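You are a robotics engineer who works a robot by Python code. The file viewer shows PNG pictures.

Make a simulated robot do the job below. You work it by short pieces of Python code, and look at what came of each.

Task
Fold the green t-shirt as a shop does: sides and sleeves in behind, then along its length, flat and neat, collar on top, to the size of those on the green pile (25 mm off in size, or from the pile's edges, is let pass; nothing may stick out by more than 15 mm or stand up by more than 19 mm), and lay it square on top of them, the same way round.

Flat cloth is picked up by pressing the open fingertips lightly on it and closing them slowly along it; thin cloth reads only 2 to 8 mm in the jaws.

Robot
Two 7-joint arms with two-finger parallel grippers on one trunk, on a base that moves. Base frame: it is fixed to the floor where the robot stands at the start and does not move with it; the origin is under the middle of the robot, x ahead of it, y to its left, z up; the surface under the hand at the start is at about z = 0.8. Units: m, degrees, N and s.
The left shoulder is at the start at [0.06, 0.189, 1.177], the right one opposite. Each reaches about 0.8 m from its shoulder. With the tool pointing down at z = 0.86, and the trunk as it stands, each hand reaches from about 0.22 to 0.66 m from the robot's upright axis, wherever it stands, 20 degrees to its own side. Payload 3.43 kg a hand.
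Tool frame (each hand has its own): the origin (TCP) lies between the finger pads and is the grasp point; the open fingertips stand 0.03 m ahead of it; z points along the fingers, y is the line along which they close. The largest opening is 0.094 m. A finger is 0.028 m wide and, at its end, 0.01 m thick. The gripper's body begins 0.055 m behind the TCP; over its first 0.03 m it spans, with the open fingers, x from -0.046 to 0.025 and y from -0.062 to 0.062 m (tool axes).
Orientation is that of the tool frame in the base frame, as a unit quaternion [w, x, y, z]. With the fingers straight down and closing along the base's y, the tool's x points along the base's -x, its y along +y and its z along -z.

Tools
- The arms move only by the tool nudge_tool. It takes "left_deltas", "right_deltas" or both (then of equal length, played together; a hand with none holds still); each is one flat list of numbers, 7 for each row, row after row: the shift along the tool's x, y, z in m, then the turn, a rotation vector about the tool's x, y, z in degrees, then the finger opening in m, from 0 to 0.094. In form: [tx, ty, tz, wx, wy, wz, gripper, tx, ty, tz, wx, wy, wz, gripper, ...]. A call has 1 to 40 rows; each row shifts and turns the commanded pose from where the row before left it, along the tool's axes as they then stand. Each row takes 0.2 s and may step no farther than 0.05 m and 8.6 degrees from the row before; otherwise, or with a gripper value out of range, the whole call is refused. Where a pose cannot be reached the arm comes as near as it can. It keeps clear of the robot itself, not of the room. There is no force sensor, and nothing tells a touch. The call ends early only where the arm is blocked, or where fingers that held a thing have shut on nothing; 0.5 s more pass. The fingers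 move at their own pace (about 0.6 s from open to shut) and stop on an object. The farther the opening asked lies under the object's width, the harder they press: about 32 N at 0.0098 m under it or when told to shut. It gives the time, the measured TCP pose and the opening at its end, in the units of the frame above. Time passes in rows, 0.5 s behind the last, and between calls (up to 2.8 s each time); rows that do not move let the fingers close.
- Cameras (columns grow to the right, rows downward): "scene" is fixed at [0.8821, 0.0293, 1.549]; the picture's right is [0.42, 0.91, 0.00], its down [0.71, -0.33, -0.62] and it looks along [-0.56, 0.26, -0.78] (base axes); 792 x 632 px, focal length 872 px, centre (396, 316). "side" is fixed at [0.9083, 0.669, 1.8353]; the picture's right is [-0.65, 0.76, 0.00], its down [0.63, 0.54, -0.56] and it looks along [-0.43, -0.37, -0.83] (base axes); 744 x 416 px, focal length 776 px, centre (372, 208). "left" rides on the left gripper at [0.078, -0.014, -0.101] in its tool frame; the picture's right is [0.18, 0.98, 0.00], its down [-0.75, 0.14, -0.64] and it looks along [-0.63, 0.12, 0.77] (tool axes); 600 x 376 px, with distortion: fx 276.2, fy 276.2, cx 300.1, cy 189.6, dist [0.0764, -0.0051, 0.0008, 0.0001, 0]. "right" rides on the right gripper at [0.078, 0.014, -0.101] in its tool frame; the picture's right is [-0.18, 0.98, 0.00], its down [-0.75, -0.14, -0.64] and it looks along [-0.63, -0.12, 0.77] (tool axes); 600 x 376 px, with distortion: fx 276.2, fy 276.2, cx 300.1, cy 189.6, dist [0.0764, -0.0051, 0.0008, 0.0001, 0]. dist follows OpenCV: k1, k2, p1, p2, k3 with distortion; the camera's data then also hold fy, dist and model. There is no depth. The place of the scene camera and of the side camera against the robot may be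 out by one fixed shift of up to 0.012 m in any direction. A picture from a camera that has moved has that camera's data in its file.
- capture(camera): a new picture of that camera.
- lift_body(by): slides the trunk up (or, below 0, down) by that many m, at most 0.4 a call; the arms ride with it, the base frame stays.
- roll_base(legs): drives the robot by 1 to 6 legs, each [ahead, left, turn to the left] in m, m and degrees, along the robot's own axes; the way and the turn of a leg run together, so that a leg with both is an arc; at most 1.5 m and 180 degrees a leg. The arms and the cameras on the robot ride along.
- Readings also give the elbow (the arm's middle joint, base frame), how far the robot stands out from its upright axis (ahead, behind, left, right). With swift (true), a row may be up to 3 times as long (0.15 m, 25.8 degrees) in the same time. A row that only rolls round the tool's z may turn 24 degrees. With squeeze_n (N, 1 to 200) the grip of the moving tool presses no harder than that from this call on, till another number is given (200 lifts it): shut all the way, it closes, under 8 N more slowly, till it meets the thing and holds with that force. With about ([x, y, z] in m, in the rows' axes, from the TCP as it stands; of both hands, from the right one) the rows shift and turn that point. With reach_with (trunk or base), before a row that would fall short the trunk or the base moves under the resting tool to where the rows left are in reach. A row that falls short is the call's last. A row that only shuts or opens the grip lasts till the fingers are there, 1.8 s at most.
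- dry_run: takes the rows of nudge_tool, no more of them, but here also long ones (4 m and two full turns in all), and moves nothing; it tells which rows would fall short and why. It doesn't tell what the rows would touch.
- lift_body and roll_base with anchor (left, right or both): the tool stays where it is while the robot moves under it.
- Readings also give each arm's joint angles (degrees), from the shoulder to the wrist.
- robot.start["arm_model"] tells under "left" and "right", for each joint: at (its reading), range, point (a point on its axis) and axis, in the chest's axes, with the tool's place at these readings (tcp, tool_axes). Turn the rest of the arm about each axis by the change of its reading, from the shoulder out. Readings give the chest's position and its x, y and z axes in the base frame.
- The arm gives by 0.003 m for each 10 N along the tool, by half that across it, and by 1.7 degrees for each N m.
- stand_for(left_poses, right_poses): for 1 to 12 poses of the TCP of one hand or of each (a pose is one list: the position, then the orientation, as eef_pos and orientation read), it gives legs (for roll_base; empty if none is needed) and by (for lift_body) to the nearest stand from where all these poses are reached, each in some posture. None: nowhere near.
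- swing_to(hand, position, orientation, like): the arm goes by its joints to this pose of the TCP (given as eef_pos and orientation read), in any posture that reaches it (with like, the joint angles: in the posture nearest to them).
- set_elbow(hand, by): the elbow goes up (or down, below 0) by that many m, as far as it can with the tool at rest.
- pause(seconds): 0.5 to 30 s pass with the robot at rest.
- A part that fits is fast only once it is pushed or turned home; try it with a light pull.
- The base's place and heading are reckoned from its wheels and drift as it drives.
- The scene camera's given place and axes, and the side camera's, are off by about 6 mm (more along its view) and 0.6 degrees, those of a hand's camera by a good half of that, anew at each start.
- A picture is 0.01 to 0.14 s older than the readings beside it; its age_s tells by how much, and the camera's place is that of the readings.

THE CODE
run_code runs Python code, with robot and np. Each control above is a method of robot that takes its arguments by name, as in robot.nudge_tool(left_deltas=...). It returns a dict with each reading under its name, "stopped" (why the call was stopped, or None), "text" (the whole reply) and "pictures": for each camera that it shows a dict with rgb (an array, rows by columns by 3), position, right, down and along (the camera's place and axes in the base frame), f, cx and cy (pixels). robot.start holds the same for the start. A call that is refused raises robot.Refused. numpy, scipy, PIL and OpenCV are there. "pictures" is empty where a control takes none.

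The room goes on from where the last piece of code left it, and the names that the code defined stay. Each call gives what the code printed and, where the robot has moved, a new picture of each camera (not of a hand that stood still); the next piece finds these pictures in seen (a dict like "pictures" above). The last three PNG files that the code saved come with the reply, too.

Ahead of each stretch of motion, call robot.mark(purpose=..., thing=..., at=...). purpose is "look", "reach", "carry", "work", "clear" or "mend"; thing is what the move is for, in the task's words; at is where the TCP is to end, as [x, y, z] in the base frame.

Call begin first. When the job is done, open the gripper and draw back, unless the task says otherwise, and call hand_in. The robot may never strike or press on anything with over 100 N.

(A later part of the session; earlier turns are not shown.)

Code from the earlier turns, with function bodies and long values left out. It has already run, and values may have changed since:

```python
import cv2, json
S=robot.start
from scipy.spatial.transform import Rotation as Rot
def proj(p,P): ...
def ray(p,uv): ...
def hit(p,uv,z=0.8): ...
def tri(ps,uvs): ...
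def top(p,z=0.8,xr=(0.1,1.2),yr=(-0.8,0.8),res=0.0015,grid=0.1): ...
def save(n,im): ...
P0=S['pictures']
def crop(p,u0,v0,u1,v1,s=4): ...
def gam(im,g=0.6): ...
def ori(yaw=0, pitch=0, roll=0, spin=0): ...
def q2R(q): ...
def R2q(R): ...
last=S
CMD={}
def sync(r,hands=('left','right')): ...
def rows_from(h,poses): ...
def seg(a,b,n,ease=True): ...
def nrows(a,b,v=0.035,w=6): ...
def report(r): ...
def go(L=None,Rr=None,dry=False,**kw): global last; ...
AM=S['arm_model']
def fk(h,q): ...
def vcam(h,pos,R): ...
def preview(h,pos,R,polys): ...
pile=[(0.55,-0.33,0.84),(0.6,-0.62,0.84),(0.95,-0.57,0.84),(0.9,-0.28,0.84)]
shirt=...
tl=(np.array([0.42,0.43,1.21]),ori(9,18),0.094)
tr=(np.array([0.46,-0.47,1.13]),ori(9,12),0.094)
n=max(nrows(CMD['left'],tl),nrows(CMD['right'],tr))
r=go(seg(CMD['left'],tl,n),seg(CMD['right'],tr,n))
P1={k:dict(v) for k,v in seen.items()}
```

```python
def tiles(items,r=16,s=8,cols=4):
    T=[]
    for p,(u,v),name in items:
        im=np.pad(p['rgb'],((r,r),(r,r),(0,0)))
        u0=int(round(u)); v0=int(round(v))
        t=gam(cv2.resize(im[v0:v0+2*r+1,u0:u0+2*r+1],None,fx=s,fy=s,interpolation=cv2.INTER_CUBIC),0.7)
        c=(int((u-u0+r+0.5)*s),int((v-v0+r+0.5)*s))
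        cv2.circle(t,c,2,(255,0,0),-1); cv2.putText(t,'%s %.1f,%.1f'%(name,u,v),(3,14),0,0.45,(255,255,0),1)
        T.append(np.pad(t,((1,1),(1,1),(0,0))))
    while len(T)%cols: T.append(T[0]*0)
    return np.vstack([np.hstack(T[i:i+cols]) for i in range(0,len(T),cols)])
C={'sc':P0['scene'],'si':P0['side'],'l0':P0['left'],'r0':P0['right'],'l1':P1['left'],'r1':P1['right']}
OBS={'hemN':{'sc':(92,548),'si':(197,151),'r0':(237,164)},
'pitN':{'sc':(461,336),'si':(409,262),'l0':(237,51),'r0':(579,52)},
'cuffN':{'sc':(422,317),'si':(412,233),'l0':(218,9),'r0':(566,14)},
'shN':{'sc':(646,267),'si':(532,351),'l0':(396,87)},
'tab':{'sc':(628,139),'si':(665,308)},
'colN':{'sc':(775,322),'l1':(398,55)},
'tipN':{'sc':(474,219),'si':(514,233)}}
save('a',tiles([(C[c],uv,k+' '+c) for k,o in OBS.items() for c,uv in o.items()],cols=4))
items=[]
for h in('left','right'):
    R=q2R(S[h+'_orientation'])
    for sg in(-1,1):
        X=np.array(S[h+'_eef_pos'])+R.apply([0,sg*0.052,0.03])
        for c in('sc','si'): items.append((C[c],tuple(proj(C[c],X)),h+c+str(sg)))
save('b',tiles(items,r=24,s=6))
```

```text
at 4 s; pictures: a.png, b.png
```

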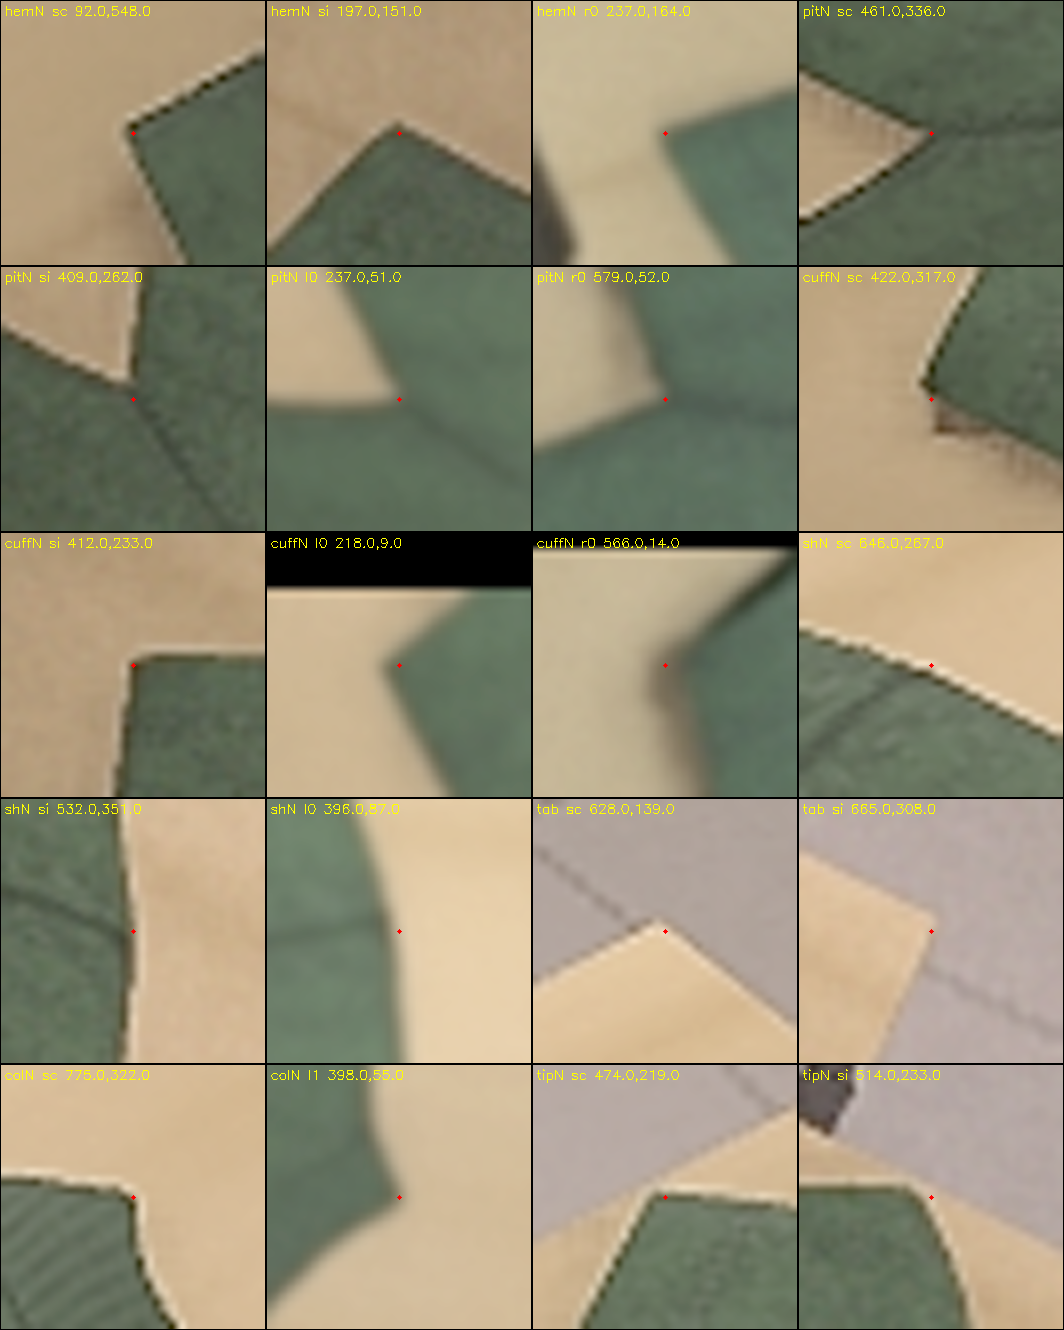

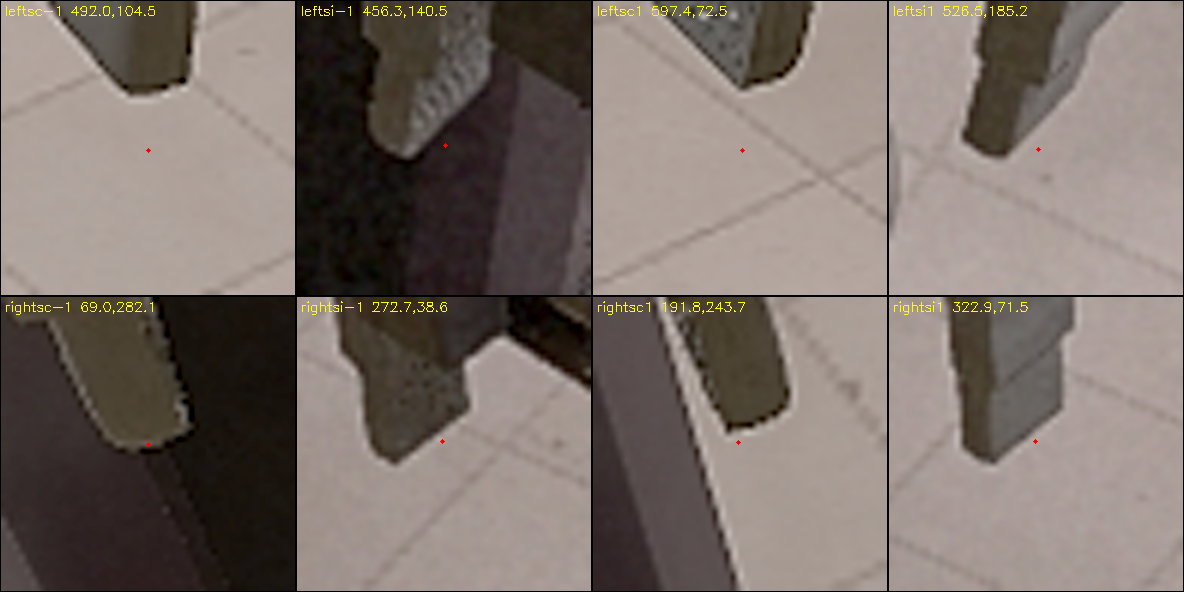

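```python
from scipy.optimize import least_squares
OBS={'hemN':{'sc':(91.2,547.3),'si':(196.8,149.8),'r0':(236.6,163.8)},
'pitN':{'sc':(461.3,336),'si':(408.6,260.8),'l0':(237,51),'r0':(579.5,51.8)},
'cuffN':{'sc':(420.8,315.2),'si':(412.2,232),'l0':(215.8,9),'r0':(567.5,14)},
'shN':{'sc':(645,267.5),'si':(532,352.8),'l0':(394.5,86.2)},
'tab':{'sc':(627.2,137.7),'si':(665.6,306.5)},
'colN':{'sc':(775,321.2),'l1':(398.5,55.5)},
'tipN':{'sc':(472.6,218.5),'si':(512,231.8)}}
DZ={'hemN':0.004,'pitN':0.004,'cuffN':None,'shN':0.004,'tab':0,'colN':0.004,'tipN':0.004}
def tp(r,h,v): return np.array(r[h+'_eef_pos'])+q2R(r[h+'_orientation']).apply(v)
FIX=[('si',tp(S,'right',[0,0.057,0.03]),(321.5,70.6)),('si',tp(S,'right',[0,-0.047,0.03]),(271.1,37.9)),
('si',tp(S,'left',[-0.013,-0.047,0.03]),(450.1,142.8)),('si',tp(S,'left',[-0.013,0.057,0.03]),(520.7,186.7)),
('sc',tp(S,'right',[-0.013,0.052,0.03]),(195.3,240.1)),('sc',tp(S,'right',[-0.013,-0.052,0.03]),(70.5,281.9)),
('sc',tp(S,'left',[-0.013,-0.052,0.03]),(493.8,94.7)),('sc',tp(S,'left',[-0.013,0.052,0.03]),(601.9,61.1))]
def adj(p,x,local=False):
    c=dict(p); M=np.array([p['right'],p['down'],p['along']]).T
    R=Rot.from_rotvec(M@x[3:6])
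    for k in('right','down','along'): c[k]=R.apply(p[k])
    c['position']=p['position']+M@x[:3]; return c
names=list(OBS)
def cams(x):
    D={}
    D['sc']=adj(C['sc'],x[0:6]); D['si']=adj(C['si'],x[6:12])
    for k in('sc','si'): D[k]['position']=D[k]['position']+x[24:27]
    for k in C:
        if k[0]=='l': D[k]=adj(C[k],x[12:18])
        if k[0]=='r': D[k]=adj(C[k],x[18:24])
    return D
def res(x):
    D=cams(x); r=[]; X=x[28:].reshape(-1,3)
    for i,k in enumerate(names):
        for c,uv in OBS[k].items(): r+=list((proj(D[c],X[i])-uv)/(0.7 if c[0]=='s' else 1.3))
        if DZ[k] is not None: r.append((X[i,2]-x[27]-DZ[k])/0.002)
    for c,Xp,uv in FIX: r+=list((proj(D[c],Xp)-uv)/2.5)
    for o in(0,6): r+=list(x[o:o+3]/np.array([0.004,0.004,0.007]))+list(x[o+3:o+6]/np.radians(0.4))
    for o in(12,18): r+=list(x[o:o+3]/0.003)+list(x[o+3:o+6]/np.radians(0.3))
    r+=list(x[24:27]/0.006); r.append((x[27]-0.8)/0.01)
    return np.array(r)
x0=np.r_[np.zeros(27),0.8,np.concatenate([hit(C['sc'],OBS[k]['sc']) for k in names])]
sol=least_squares(res,x0); XC=sol.x; D=cams(XC)
cov=np.linalg.inv(sol.jac.T@sol.jac)
print('cost',sol.cost,'table z',XC[27],'+-',cov[27,27]**.5); print(np.round(XC[:27],4)); print(np.round(sol.fun,1))
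for k,X in zip(names,XC[28:].reshape(-1,3)): print(k,np.round(X,4))
```

```text
cost 9.082181740424513 table z 0.7985550332089425 +- 0.0026798440061179245
[ 0.0001  0.0012  0.0012 -0.0127 -0.0039  0.0102  0.0002  0.0013 -0.0044
  0.0006  0.0039  0.0039  0.0014 -0.0027 -0.0007  0.0037  0.0014  0.0007
  0.0004  0.003   0.0003 -0.003  -0.0007  0.0029  0.0044  0.0029 -0.0014]
[ 0.1 -0.1 -0.1 -0.2 -0.1  0.1 -0.3  0.2 -0.1  0.2 -0.6  0.5 -0.3 -0.3
  0.6 -0.5 -0.2  0.1 -0.4  0.3 -0.1 -0.1  0.4 -0.2 -0.  -0.2 -0.2  0.2
  0.1 -0.1 -0.1 -0.   0.6  0.4 -0.3  0.6  0.1 -0.1 -0.2 -0.1 -0.1 -0.2
  0.1  0.1  0.2  0.3  0.3 -0.2  0.4 -0.1 -0.2  0.6 -0.3  0.8 -0.8 -0.1
 -0.3 -0.7  0.8  0.2  0.2  0.1  0.   0.3  0.2 -1.8 -0.6  1.5  0.1  0.3
 -0.6  0.1  0.6  0.6  0.5 -0.9 -0.2  0.7  0.3  0.1  0.1  1.   0.1 -0.6
 -0.1  0.6  0.7  0.5 -0.2 -0.1]
hemN [ 0.4807 -0.0864  0.802 ]
pitN [0.4158 0.3242 0.8016]
cuffN [0.3739 0.2966 0.8042]
shN [0.421  0.5547 0.8024]
tab [0.2277 0.6644 0.7997]
colN [0.5443 0.6351 0.8023]
tipN [0.2701 0.4161 0.8031]
at 4 s; pictures: none, as the robot has not moved
```

```python
def cal(name,p):
    if name=='scene': c=adj(p,XC[0:6]); c['position']=c['position']+XC[24:27]
    elif name=='side': c=adj(p,XC[6:12]); c['position']=c['position']+XC[24:27]
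    elif name=='left': c=adj(p,XC[12:18])
    else: c=adj(p,XC[18:24])
    return c
# table edge
e=[hit(D['sc'],uv,0.8) for uv in [(627.2,137.7),(0,459)]]+[hit(D['si'],uv,0.8) for uv in [(665.6,306.5),(41,0)]]
print(np.round(e,4)); 
for i in(0,2): d=e[i]-e[i+1]; print(np.degrees(np.arctan2(-d[0],d[1])))
TH=9.0
O=np.array([0.4807,-0.0864,0])
def frame(th):
    global EA,EB
    EA=np.array([np.cos(np.radians(th)),np.sin(np.radians(th)),0]); EB=np.array([-EA[1],EA[0],0])
frame(TH)
O=np.array([0.2277,0.6644,0]); O=O+EB*((np.array([0.4807,-0.0864,0])-O)@EB)   # a=0: table's near edge, b=0: hem
def W(a,b,z=0.8): return O+np.multiply.outer(a,EA)+np.multiply.outer(b,EB)+np.multiply.outer(z,np.array([0,0,1.]))
def T(P): P=np.asarray(P); return np.stack([(P-O)@EA,(P-O)@EB,P[...,2]],-1)
def tmap(p,z=0.803,ar=(-0.05,0.85),br=(-0.15,0.85),res=0.001,grid=0.05,g=0.75):
    xs=ar[1]-res*np.arange(int(round((ar[1]-ar[0])/res))); ys=br[1]-res*np.arange(int(round((br[1]-br[0])/res)))
    A,B=np.meshgrid(xs,ys,indexing='ij')
    uv=proj(p,W(A,B,np.full_like(A,z))).astype(np.float32)
    im=gam(cv2.remap(np.ascontiguousarray(p['rgb']),uv[...,0],uv[...,1],cv2.INTER_CUBIC),g)
    if grid:
        ov=im.copy()
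        for x in np.arange(np.ceil(ar[0]/grid)*grid,ar[1],grid):
            r=int(round((ar[1]-x)/res)); cv2.line(ov,(0,r),(im.shape[1],r),(255,255,255),1)
            for I in(im,ov): cv2.putText(I,'%.2f'%x,(2,r-2),0,0.4,(255,255,0),1)
        for y in np.arange(np.ceil(br[0]/grid)*grid,br[1],grid):
            c=int(round((br[1]-y)/res)); cv2.line(ov,(c,0),(c,im.shape[0]),(255,255,255),1)
            for I in(im,ov): cv2.putText(I,'%.2f'%y,(c+2,12),0,0.4,(255,255,0),1)
        im=cv2.addWeighted(im,0.8,ov,0.2,0)
    return im
for k,X in zip(names,XC[28:].reshape(-1,3)): print(k,np.round(T(X),4))
print('robot',T([0,0,0]))
def blend(ims):
    m=[(i.max(2)>60)[...,None]*1.0 for i in ims]
    return (sum(i*k for i,k in zip(ims,m))/np.maximum(sum(m),1)).astype(np.uint8)
save('a',blend([tmap(D['sc']),tmap(D['si'])]))
save('b',tmap(D['l1']))
save('c',tmap(D['r1'],z=0.835,ar=(0.05,0.6),br=(-0.6,-0.15),res=0.0006))
```

```text
[[ 0.2274  0.6646  0.8   ]
 [ 0.3523 -0.1455  0.8   ]
 [ 0.2285  0.6642  0.8   ]
 [ 0.4238 -0.6027  0.8   ]]
8.765237950452494
8.764102795724208
hemN [0.1324 0.     0.802 ]
pitN [0.1326 0.4157 0.8016]
cuffN [0.0868 0.395  0.8042]
shN [0.1737 0.6426 0.8024]
tab [0.     0.7812 0.7997]
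colN [0.3081 0.7026 0.8023]
tipN [0.0031 0.5293 0.8031]
robot [-0.32883169  0.16053432  0.        ]
at 4 s; pictures: a.png, b.png, c.png
```

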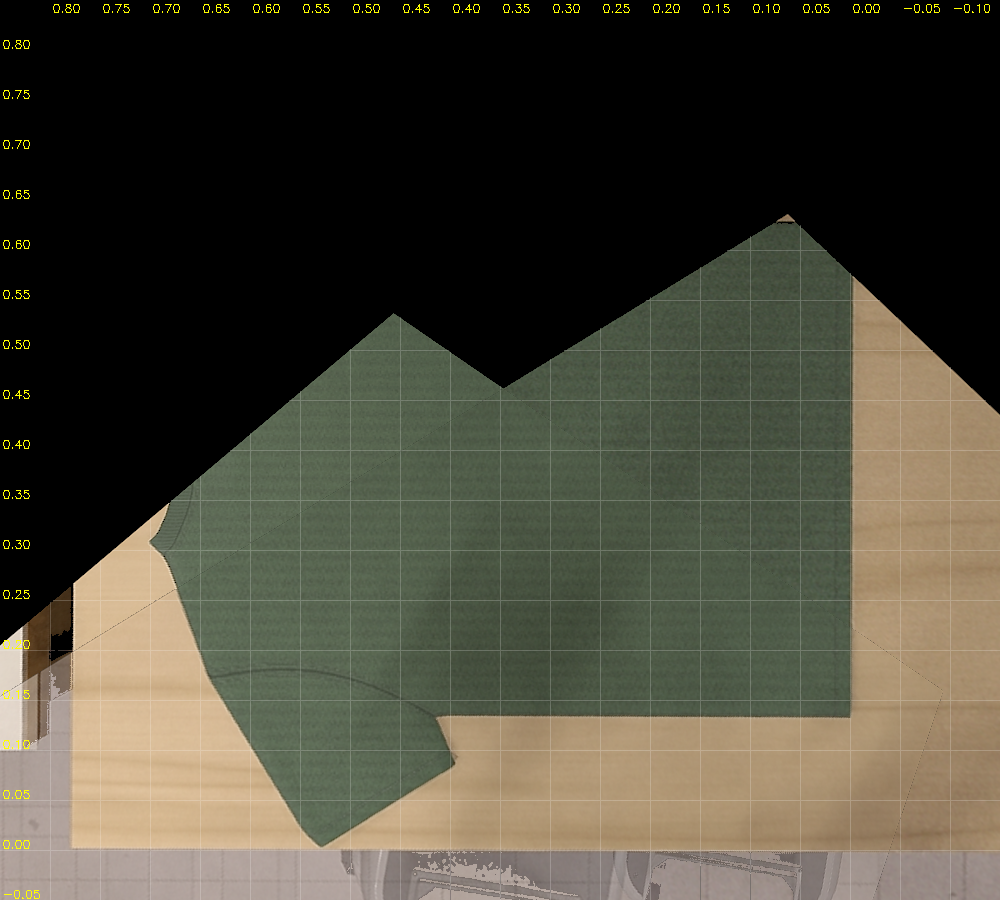

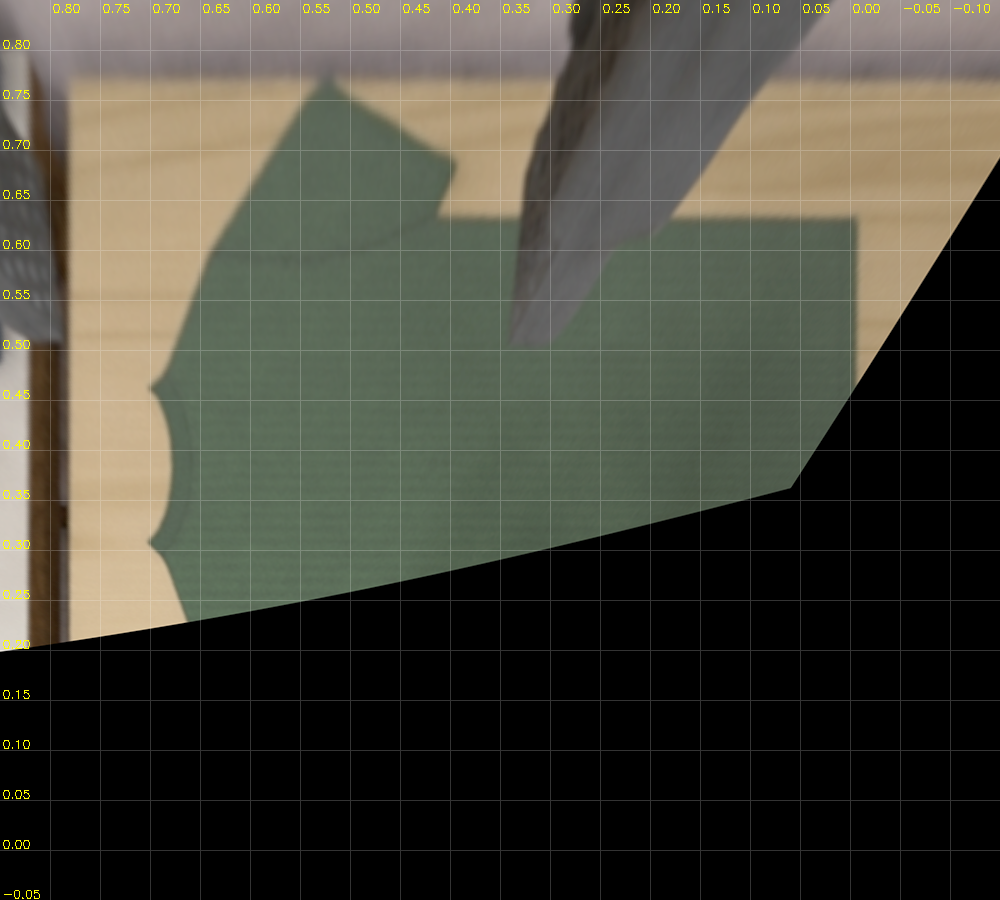

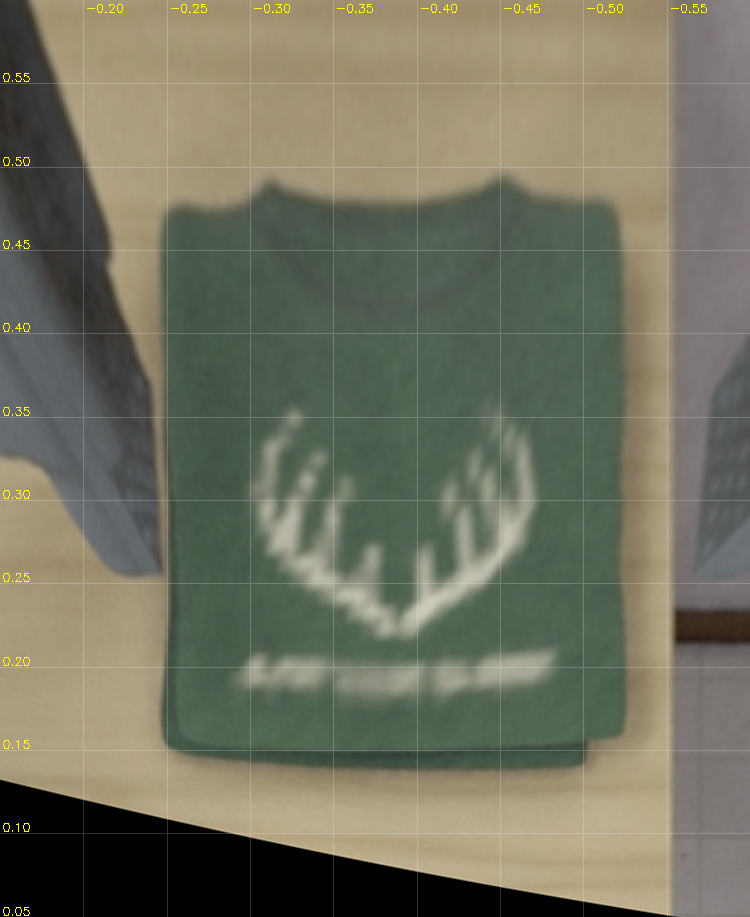

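```python
def patch(p,z,ar,br,res=0.001):
    return tmap(p,z=z,ar=ar,br=br,res=res,grid=0,g=1).astype(float)
for c,ar,br in(('si',(0.17,0.22),(-0.35,-0.275)),('r0',(0.17,0.28),(-0.45,-0.33)),('r0',(0.17,0.21),(-0.45,-0.29))):
    out=[]
    for z in np.arange(0.81,0.87,0.002):
        A=patch(D['r1'],z,ar,br)[...,0];B=patch(D[c],z,ar,br)[...,0]
        out.append((np.corrcoef(A.ravel(),B.ravel())[0,1],z))
    print(c,max(out))
save('a',np.hstack([tmap(D[c],z=0.845,ar=(0.1,0.52),br=(-0.55,-0.18),res=0.001) for c in('r1','si','r0')]))
save('b',gam(crop(P0['scene'],390,200,520,350,7),0.7))
```

```text
si (np.float64(0.9498916943100237), np.float64(0.8420000000000001))
r0 (np.float64(0.42688248576854537), np.float64(0.8360000000000001))
r0 (np.float64(0.5664516956582593), np.float64(0.81))
at 4 s; pictures: a.png, b.png
```

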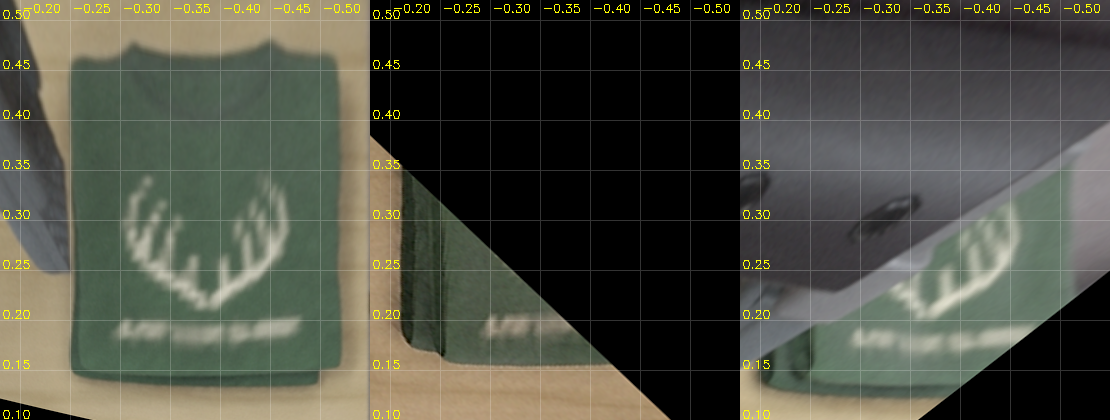

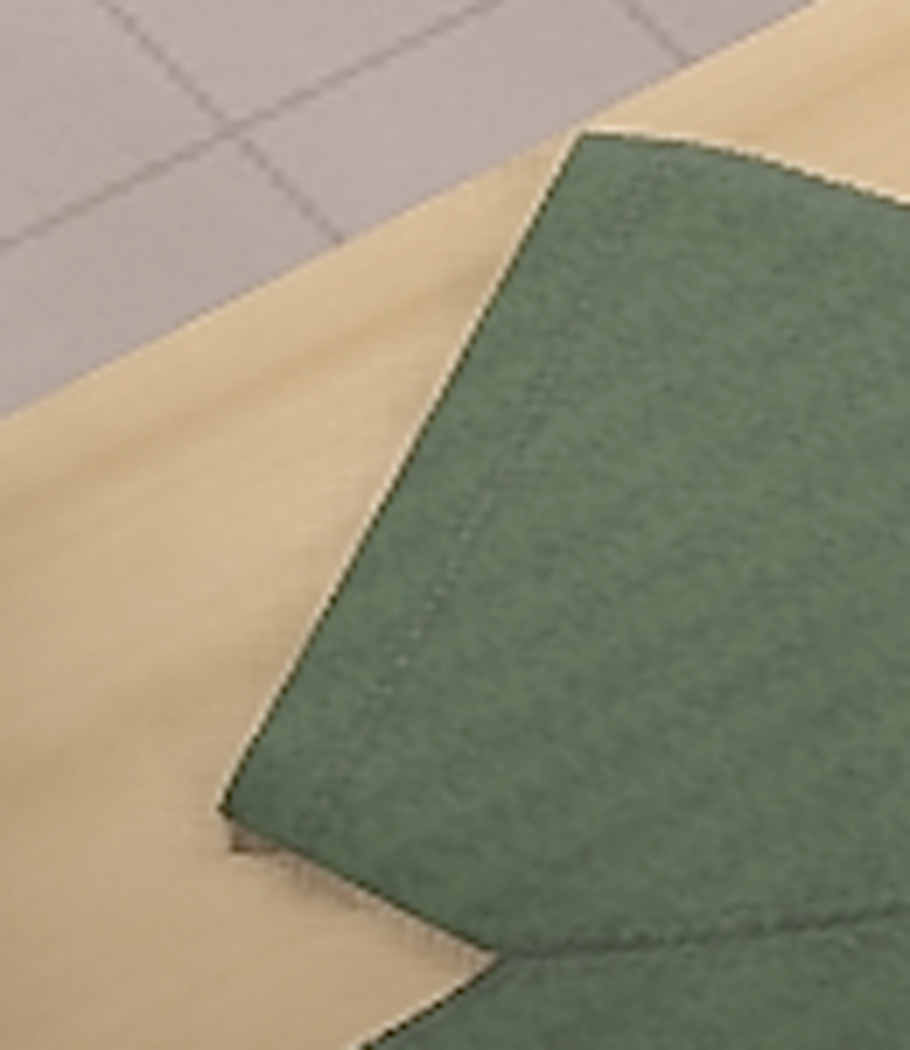

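```python
def drawbox(im,c,x0,x1,y0,y1,z0,z1,col):
    for z in(z0,z1):
        P=np.array([[x0,y0,z],[x1,y0,z],[x1,y1,z],[x0,y1,z]]); cv2.polylines(im,[proj(c,P).astype(np.int32)],True,col,1)
    for x in(x0,x1):
        for y in(y0,y1): cv2.polylines(im,[proj(c,np.array([[x,y,z0],[x,y,z1]])).astype(np.int32)],False,col,1)
save('a',gam(crop(P1['scene'],0,0,280,460,2),0.5))
save('b',gam(crop(P1['side'],330,0,600,240,4),0.5))
print(last['stands out'])
print(tri([D['sc'],D['si']],[(78,401),(389,141)]))
print(tri([D['sc'],D['si']],[(219,345),(466,196)]))
```

```text
[0.5, 0.23, 0.49, 0.54]
(array([-0.10305444, -0.13292667,  0.24457296]), [array([0.2, 0.2]), array([ 0.1, -0.2])])
(array([-0.08920032,  0.13022904,  0.26237257]), [array([2.5, 3.5]), array([ 1. , -2.9])])
at 4 s; pictures: a.png, b.png
```

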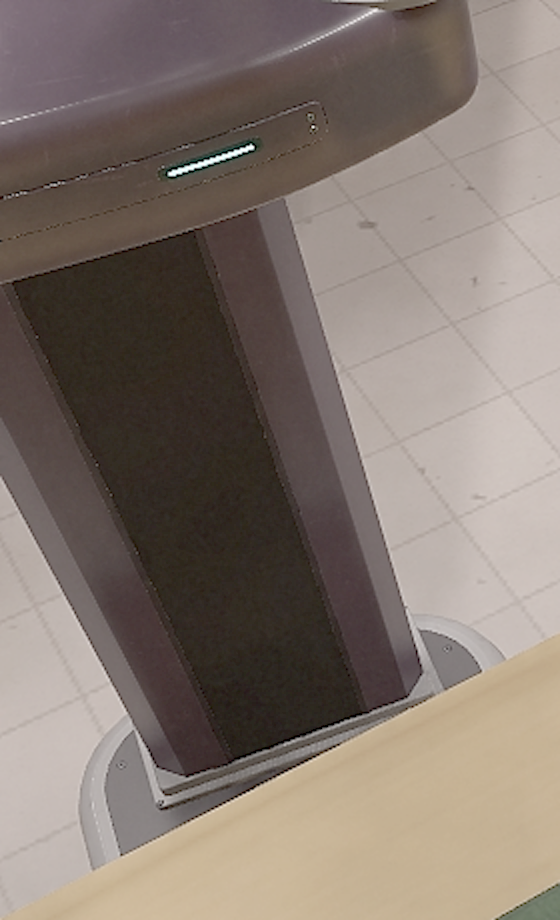

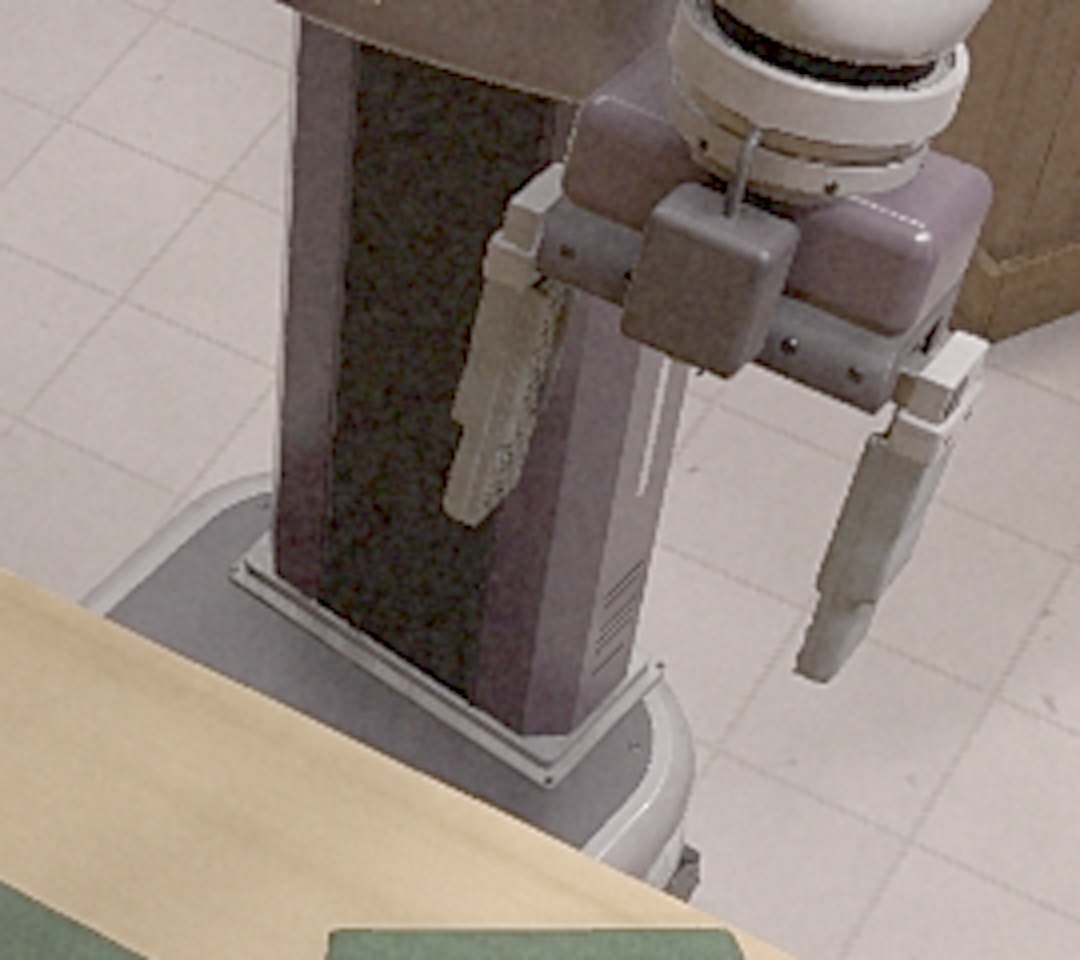

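```python
print('leg foot',T(hit(D['r0'],(134,64),0.0)),T(hit(D['r0'],(127,58),0.0)),T(hit(D['r0'],(138,70),0.0)))
for uv in [(350,151),(372,123),(503,190),(478,218),(505,215)]: print(uv,np.round(hit(D['si'],uv,0.235),3))
for uv in [(40,400),(46,434),(253,330)]: print(uv,np.round(hit(D['sc'],uv,0.235),3))
def ik(h,pos,R,q0=None):
    m=AM[h]; lo,hi=np.array(m['range']).T; Rm=R.as_matrix()
    best=None
    az=np.degrees(np.arctan2(pos[1]-m['point'][0][1],pos[0]-m['point'][0][0]))*(1 if h=='left' else -1)
    for q in ([q0] if q0 is not None else [[az,30,30,90,0,30,s] for s in(0,120,-120)]):
        q=np.clip(q,lo+.1,hi-.1)
        def f(q):
            p,M,_=fk(h,q); return np.r_[(p-pos)*1000,Rot.from_matrix(M.T@Rm).as_rotvec(degrees=True)*3,0.003*(q[2]-25)]
        s=least_squares(f,q,bounds=(lo,hi),max_nfev=60)
        if best is None or s.cost<best.cost: best=s
        if best.cost<1: break
    return best.x,np.linalg.norm(best.fun[:6])
def chest(stand,P,R):
    a,b,hd,zc=stand; Rb=Rot.from_euler('z',TH+hd,degrees=True)
    return Rb.inv().apply(P-W(a,b,zc)),Rb.inv()*R
def chk(stand,h,abz,R):
    p,Rc=chest(stand,W(*abz),R); q,e=ik(h,p,Rc); print(h,abz,'q',np.round(q),'err %.1f'%e); return q
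st=(-0.15,0.18,0,1.177)
for abz in[(0.045,0.505,0.90),(0.045,0.505,0.83),(0.1,0.505,0.94),(0.247,0.505,1.0),(0.44,0.505,0.85)]: chk(st,'left',abz,ori(TH-90))
for abz in[(0.15,0.02,0.83),(0.247,0.02,0.9),(0.32,0.02,0.85)]: chk(st,'right',abz,ori(TH+90))
st=(0.05,0.3,0,1.1)
for abz in[(0.72,0.505,0.83),(0.69,0.505,0.83),(0.517,0.505,1.0),(0.33,0.505,0.85)]: chk(st,'left',abz,ori(TH-90))
for abz in[(0.615,0.02,0.83),(0.44,0.02,0.85)]: chk(st,'right',abz,ori(TH+90))
```

```text
leg foot [ 0.03849244 -0.54012407  0.        ] [ 0.01385741 -0.54919287  0.        ] [ 0.06040657 -0.54142505  0.        ]
(350, 151) [-0.016 -0.194  0.235]
(372, 123) [-0.127 -0.212  0.235]
(503, 190) [-0.174  0.185  0.235]
(478, 218) [-0.063  0.187  0.235]
(505, 215) [-0.114  0.232  0.235]
(40, 400) [-0.142 -0.195  0.235]
(46, 434) [-0.068 -0.2    0.235]
(253, 330) [-0.125  0.2    0.235]
left (0.045, 0.505, 0.9) q [  45.    1.   63.  116.  -24.    0. -112.] err 0.0
left (0.045, 0.505, 0.83) q [  45.   -0.   89.   91.  -23.    0. -112.] err 0.0
left (0.1, 0.505, 0.94) q [  36.   18.   29.  130.    0.    3. -126.] err 0.0
left (0.247, 0.505, 1.0) q [  22.   20.   25.  103.    0.   32. -112.] err 0.0
left (0.44, 0.505, 0.85) q [  15.   77.    7.   45.    0.   51. -105.] err 0.0
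right (0.15, 0.02, 0.83) q [ -7.  43.  31. 120.   0. -13. -83.] err 0.0
right (0.247, 0.02, 0.9) q [ -5.  34.  25. 107.  -0.  13. -85.] err 0.0
right (0.32, 0.02, 0.85) q [ -4.  49.  25.  85.  -0.  21. -86.] err 0.0
left (0.72, 0.505, 0.83) q [  2.  85. -12.  45.   0.  55. -92.] err 24.0
left (0.69, 0.505, 0.83) q [  2.  82. -12.  53.   0.  55. -92.] err 10.5
left (0.517, 0.505, 1.0) q [  2.  17.  24.  88.   0.  51. -93.] err 0.0
left (0.33, 0.505, 0.85) q [   5.   15.   37.  128.   13.    0. -108.] err 0.0
right (0.615, 0.02, 0.83) q [  10.   67.   -5.   75.   -0.   44. -100.] err 0.0
right (0.44, 0.02, 0.85) q [  15.   30.   25.  108.   -0.   18. -105.] err 0.0
at 4 s; pictures: none, as the robot has not moved
```

```python
def base_to(a,b,hd,**kw):
    global last
    x,y,h=last['robot x, y, heading']; t=W(a,b)[:2]-np.array([x,y]); dh=TH+hd-h
    c,s=np.cos(np.radians(h)),np.sin(np.radians(h)); l=np.array([c*t[0]+s*t[1],-s*t[0]+c*t[1]])
    # arc: mean direction is turned by dh/2
    k=np.radians(dh)/2; l=np.array([np.cos(k)*l[0]+np.sin(k)*l[1],-np.sin(k)*l[0]+np.cos(k)*l[1]])*(k/np.sin(k) if abs(k)>1e-6 else 1)
    r=robot.roll_base(legs=[[float(l[0]),float(l[1]),float(dh)]],**kw); last=r; sync(r); report(r)
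    print('stand',np.round(T(np.r_[r['robot x, y, heading'][:2],0]),4),r['robot x, y, heading'][2]-TH); return r
gL=W(0.043,0.505,0.875); gR=W(0.154,0.024,0.875)
robot.mark(purpose='reach',thing='near sleeve and hem corner of the green t-shirt',at=list(map(float,gL)))
r=base_to(-0.165,0.17,0)
tl=(gL,ori(TH-90),0.036); tr=(gR,ori(TH+90),0.034)
n=max(nrows(CMD['left'],tl),nrows(CMD['right'],tr)); print(n)
L=seg(CMD['left'],tl,n);Rr=seg(CMD['right'],tr,n)
r=go(L,Rr,dry=True)
```

```text
t 6.5 stopped None base [0.1637, 0.0333, 8.6] chest [0.1645, 0.0327, 1.1777]
  left [0.5118 0.5203 1.211 ] err mm [0. 0. 0.] ang 0.0 w 0.094 j [37.9, 11.1, 5.7, 95.0, 10.7, 52.7, -34.5]
  right [ 0.689  -0.3626  1.1308] err mm [0. 0. 0.] ang 0.0 w 0.094 j [39.0, 33.3, -0.6, 84.7, 10.9, 55.1, -53.7]
stand [-0.1619  0.1678  0.    ] -0.40000000000000036
17
every row is in reach
at 7 s; pictures: scene, right, left, side
```

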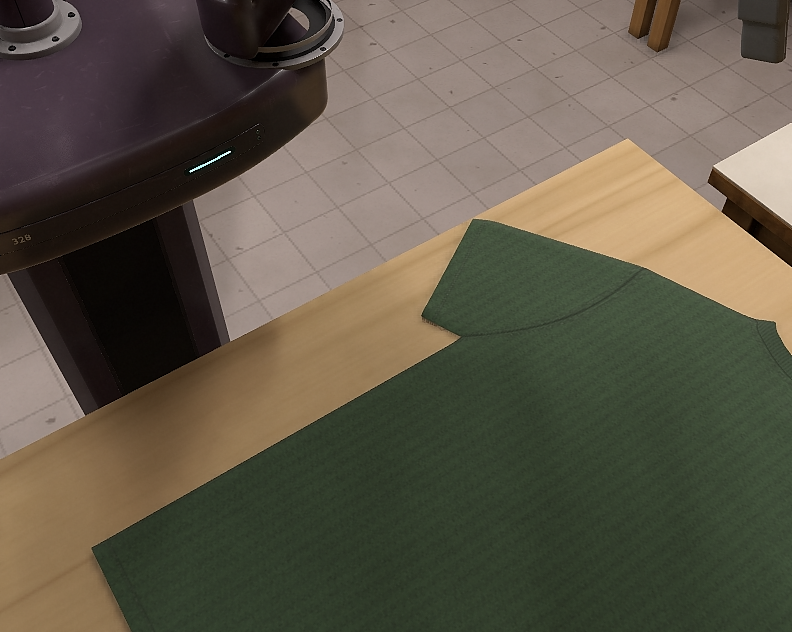

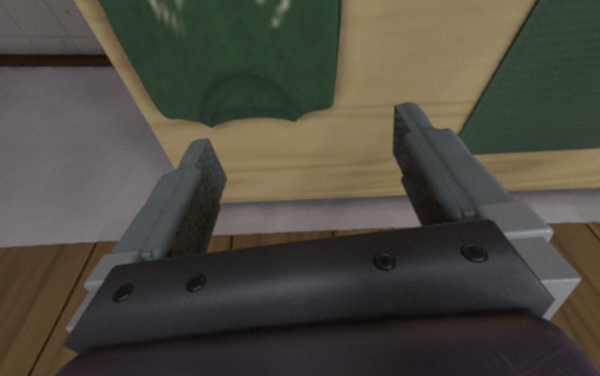

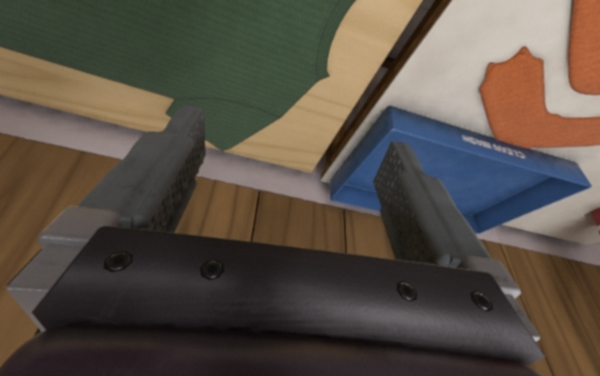

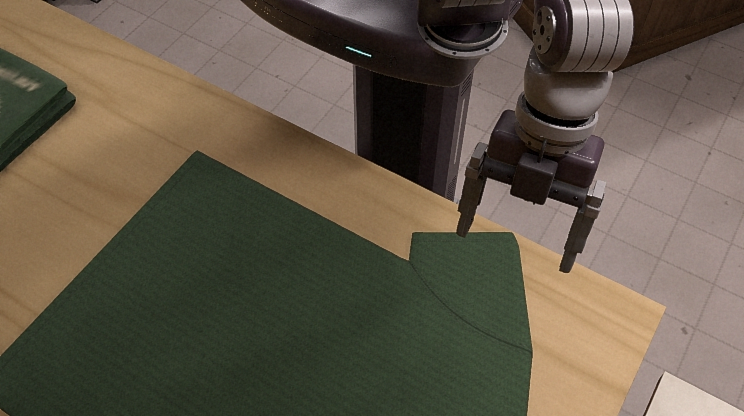

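```python
P2={k:dict(v) for k,v in seen.items()}
r=go(L,Rr)
```

```text
t 11.3 stopped None base [0.1636, 0.0333, 8.6] chest [0.1639, 0.0334, 1.1775]
  left [0.3138 0.3987 0.8752] err mm [0.4 0.3 0.2] ang 0.4 w 0.0357 j [46.0, 4.7, 67.5, 108.1, 19.9, -0.1, -155.6]
  right [ 0.4994 -0.0594  0.8734] err mm [ 1.2 -0.1 -1.6] ang 0.3 w 0.0328 j [-10.3, 26.3, 40.8, 113.5, 18.3, -0.7, -98.2]
at 11 s; pictures: scene, right, left, side
```

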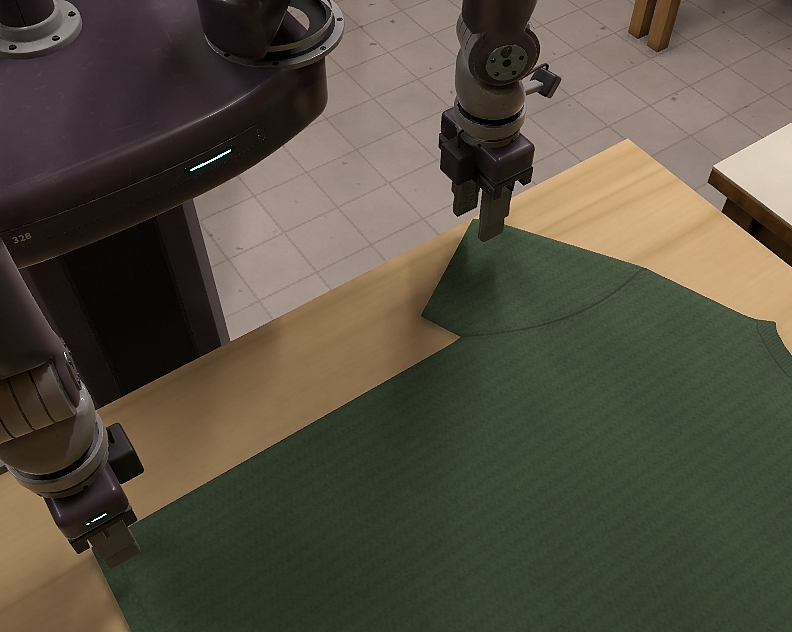

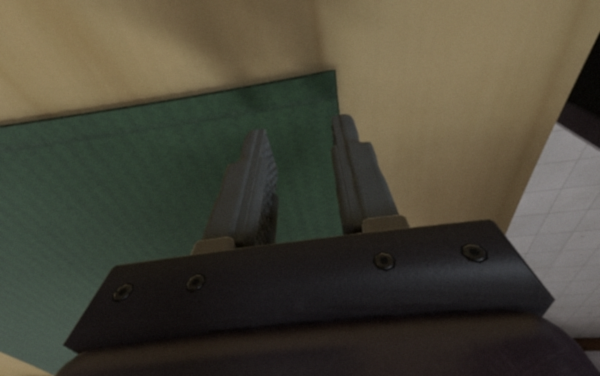

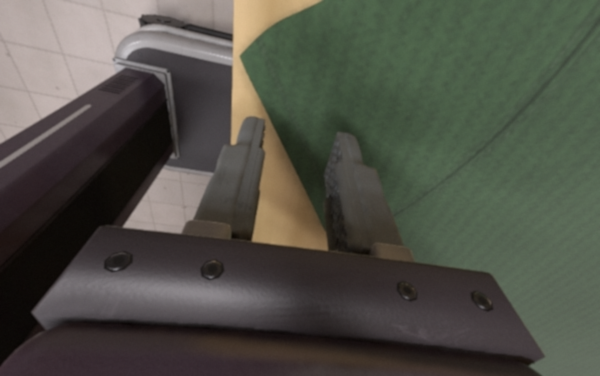

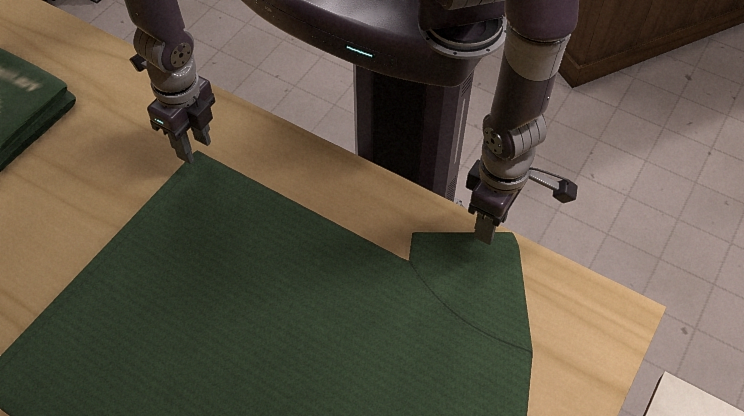

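```python
def foot(h,r=None,pose=None):
    r=r or last
    p,R,w=(np.array(r[h+'_eef_pos']),q2R(r[h+'_orientation']),r[h+'_width']) if pose is None else pose
    out=[]
    for s in(-1,1):
        out.append(np.array([p+R.apply([x,s*(w/2+y),0.03]) for x,y in((-.014,0),(.014,0),(.014,.01),(-.014,.01))]))
    return out
def footmap(h,z=0.803,half=0.07,res=0.0003,cam=None,pose=None):
    F=foot(h,pose=pose); c=T(np.mean(F,(0,1))); ar=(c[0]-half,c[0]+half); br=(c[1]-half,c[1]+half)
    cam=cam or h
    im=tmap(cal(cam,seen[cam]),z=z,ar=ar,br=br,res=res,grid=0.02)
    for f in F:
        t=T(f); cv2.polylines(im,[np.stack([(br[1]-t[:,1])/res,(ar[1]-t[:,0])/res],1).astype(np.int32)],True,(255,0,0),1)
    return im
def fingers(cam,im=None):
    c=cal(cam,seen[cam]); im=gam(seen[cam]['rgb'],0.7).copy()
    for h in('left','right'):
        for f in foot(h): cv2.polylines(im,[np.round(proj(c,f)).astype(np.int32)],True,(255,0,0),1)
    return im
P3={k:dict(v) for k,v in seen.items()}
save('a',np.hstack([footmap('left'),footmap('right')]))
save('b',fingers('scene'))
save('c',np.vstack([fingers('left'),fingers('right')]))
```

```text
at 11 s; pictures: a.png, b.png, c.png
```

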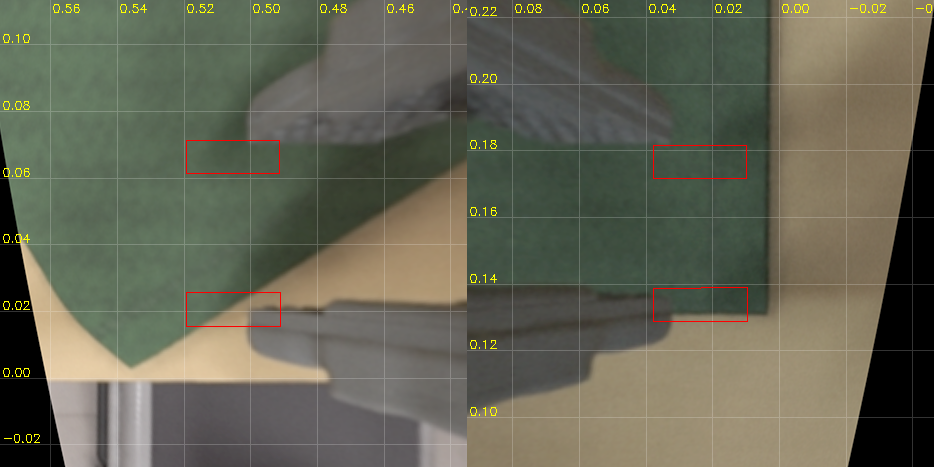

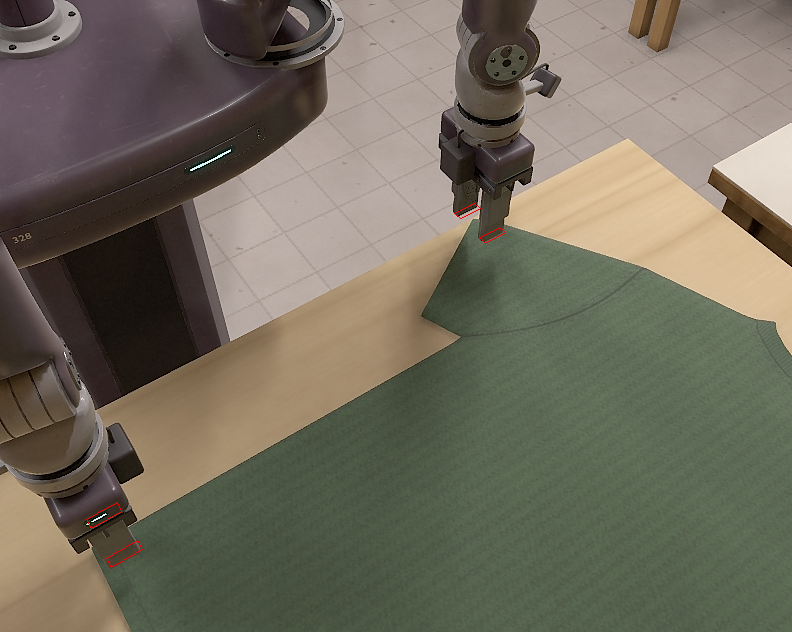

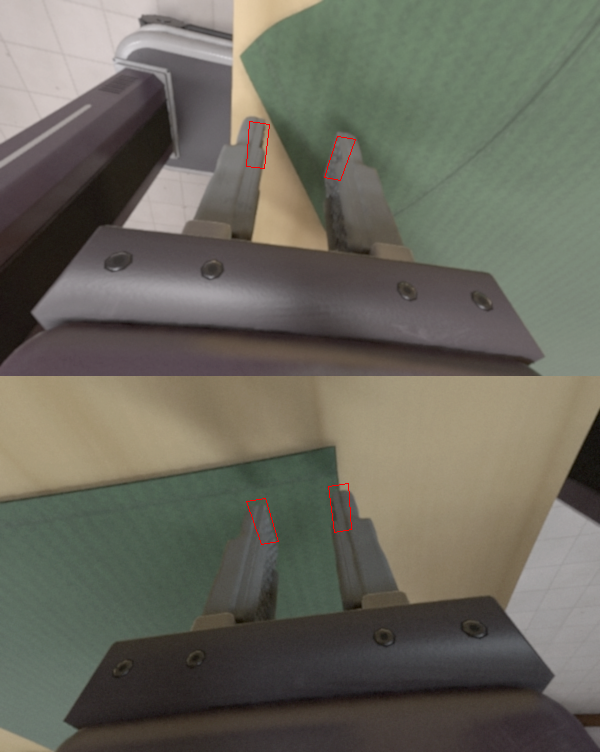

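```python
def lin(h,pos,R=None,g=None,n=None,v=0.03):
    a=CMD[h]; b=(np.asarray(pos,float),a[1] if R is None else R,a[2] if g is None else g)
    return seg(a,b,n or nrows(a,b,v))
def chain(h,wps):
    a=CMD[h]; out=[]
    for pos,R,g,n in wps:
        b=(a[0] if pos is None else np.asarray(pos,float),a[1] if R is None else R,a[2] if g is None else g)
        out+=seg(a,b,n,ease=False); a=b
    return out
robot.mark(purpose='reach',thing='near sleeve and hem corner of the green t-shirt',at=list(map(float,W(0.044,0.512,0.83))))
L=chain('left',[(W(0.044,0.512,0.842),None,None,2),(W(0.044,0.512,0.8305),None,None,3)])
Rr=chain('right',[(W(0.155,0.022,0.842),None,None,2),(W(0.155,0.022,0.8315),None,None,3)])
r=go(L,Rr)
```

```text
t 12.8 stopped None base [0.1635, 0.0333, 8.6] chest [0.163, 0.0332, 1.1779]
  left [0.3129 0.4055 0.8321] err mm [-0.4  0.   1.6] ang 0.1 w 0.0357 j [47.2, 7.1, 80.3, 92.8, 18.2, 0.0, -155.1]
  right [ 0.4998 -0.061   0.8325] err mm [0.3 0.1 1. ] ang 0.4 w 0.0328 j [-9.9, 25.9, 56.1, 98.8, 14.8, -1.0, -95.1]
at 13 s; pictures: scene, right, left, side
```

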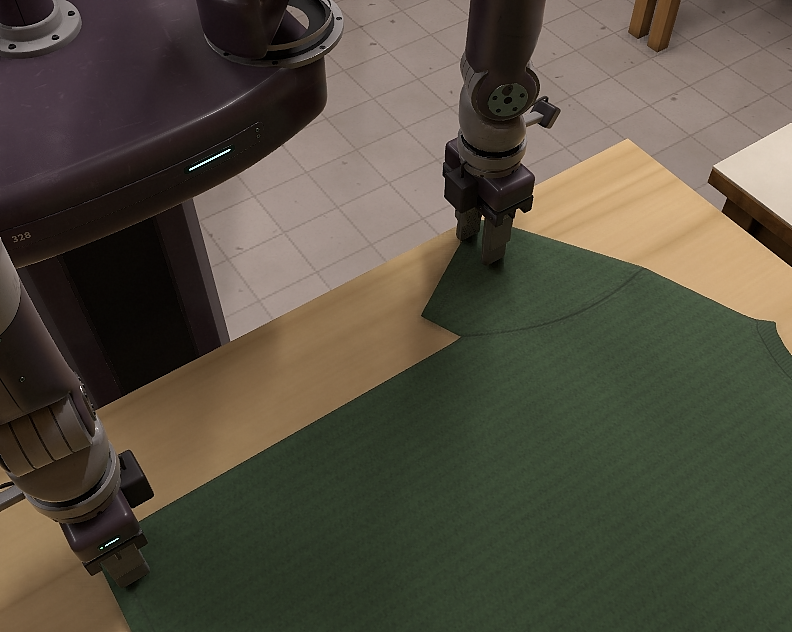

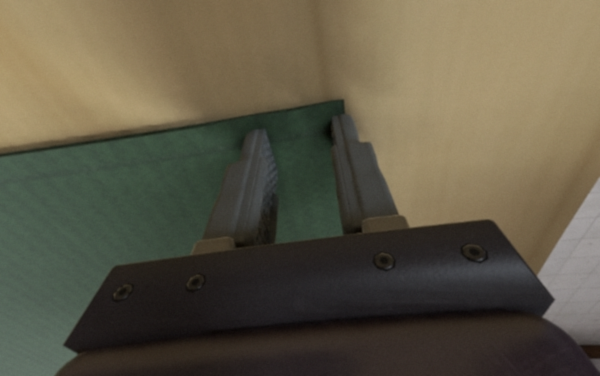

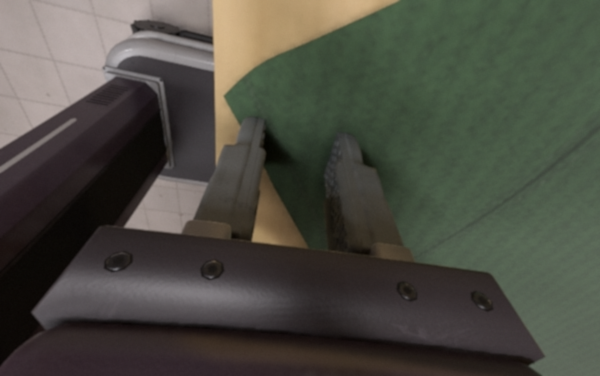

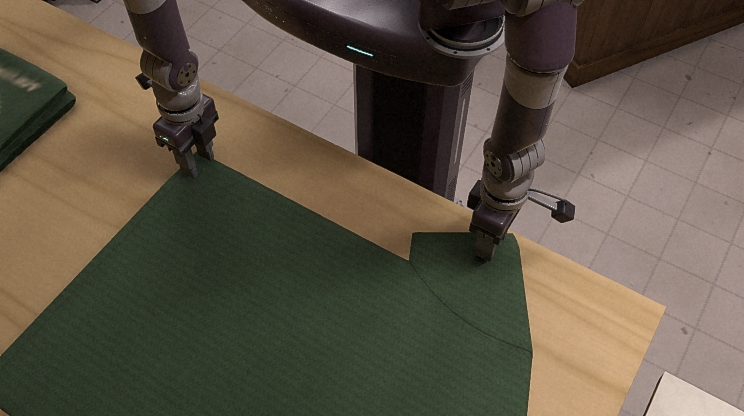

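```python
P4={k:dict(v) for k,v in seen.items()}
for h,uv3,uv4 in(('right',(335,70),(344,99.5)),('left',(240,57),(225,95))):
    X,e=tri([P3[h],P4[h]],[uv3,uv4]); print(h,T(X),e)
r=go(chain('left',[(W(0.044,0.512,0.828),None,None,1)]),chain('right',[(W(0.155,0.022,0.829),None,None,1)]))
```

```text
right [0.13055734 0.0012452  0.80000163] [array([-0. ,  0.1]), array([ 0.1, -0. ])]
left [2.95300941e-04 5.27993381e-01 7.90988549e-01] [array([-0., -0.]), array([0., 0.])]
t 13.2 stopped None base [0.1635, 0.0333, 8.6] chest [0.1625, 0.0331, 1.1781]
  left [0.3128 0.4055 0.8318] err mm [-0.5  0.   3.8] ang 0.1 w 0.0357 j [47.1, 7.1, 80.5, 92.5, 18.2, 0.0, -155.0]
  right [ 0.4997 -0.0611  0.8324] err mm [0.2 0.  3.4] ang 0.4 w 0.0328 j [-9.9, 25.8, 56.4, 98.6, 14.7, -1.0, -95.0]
at 13 s; pictures: scene, side
```

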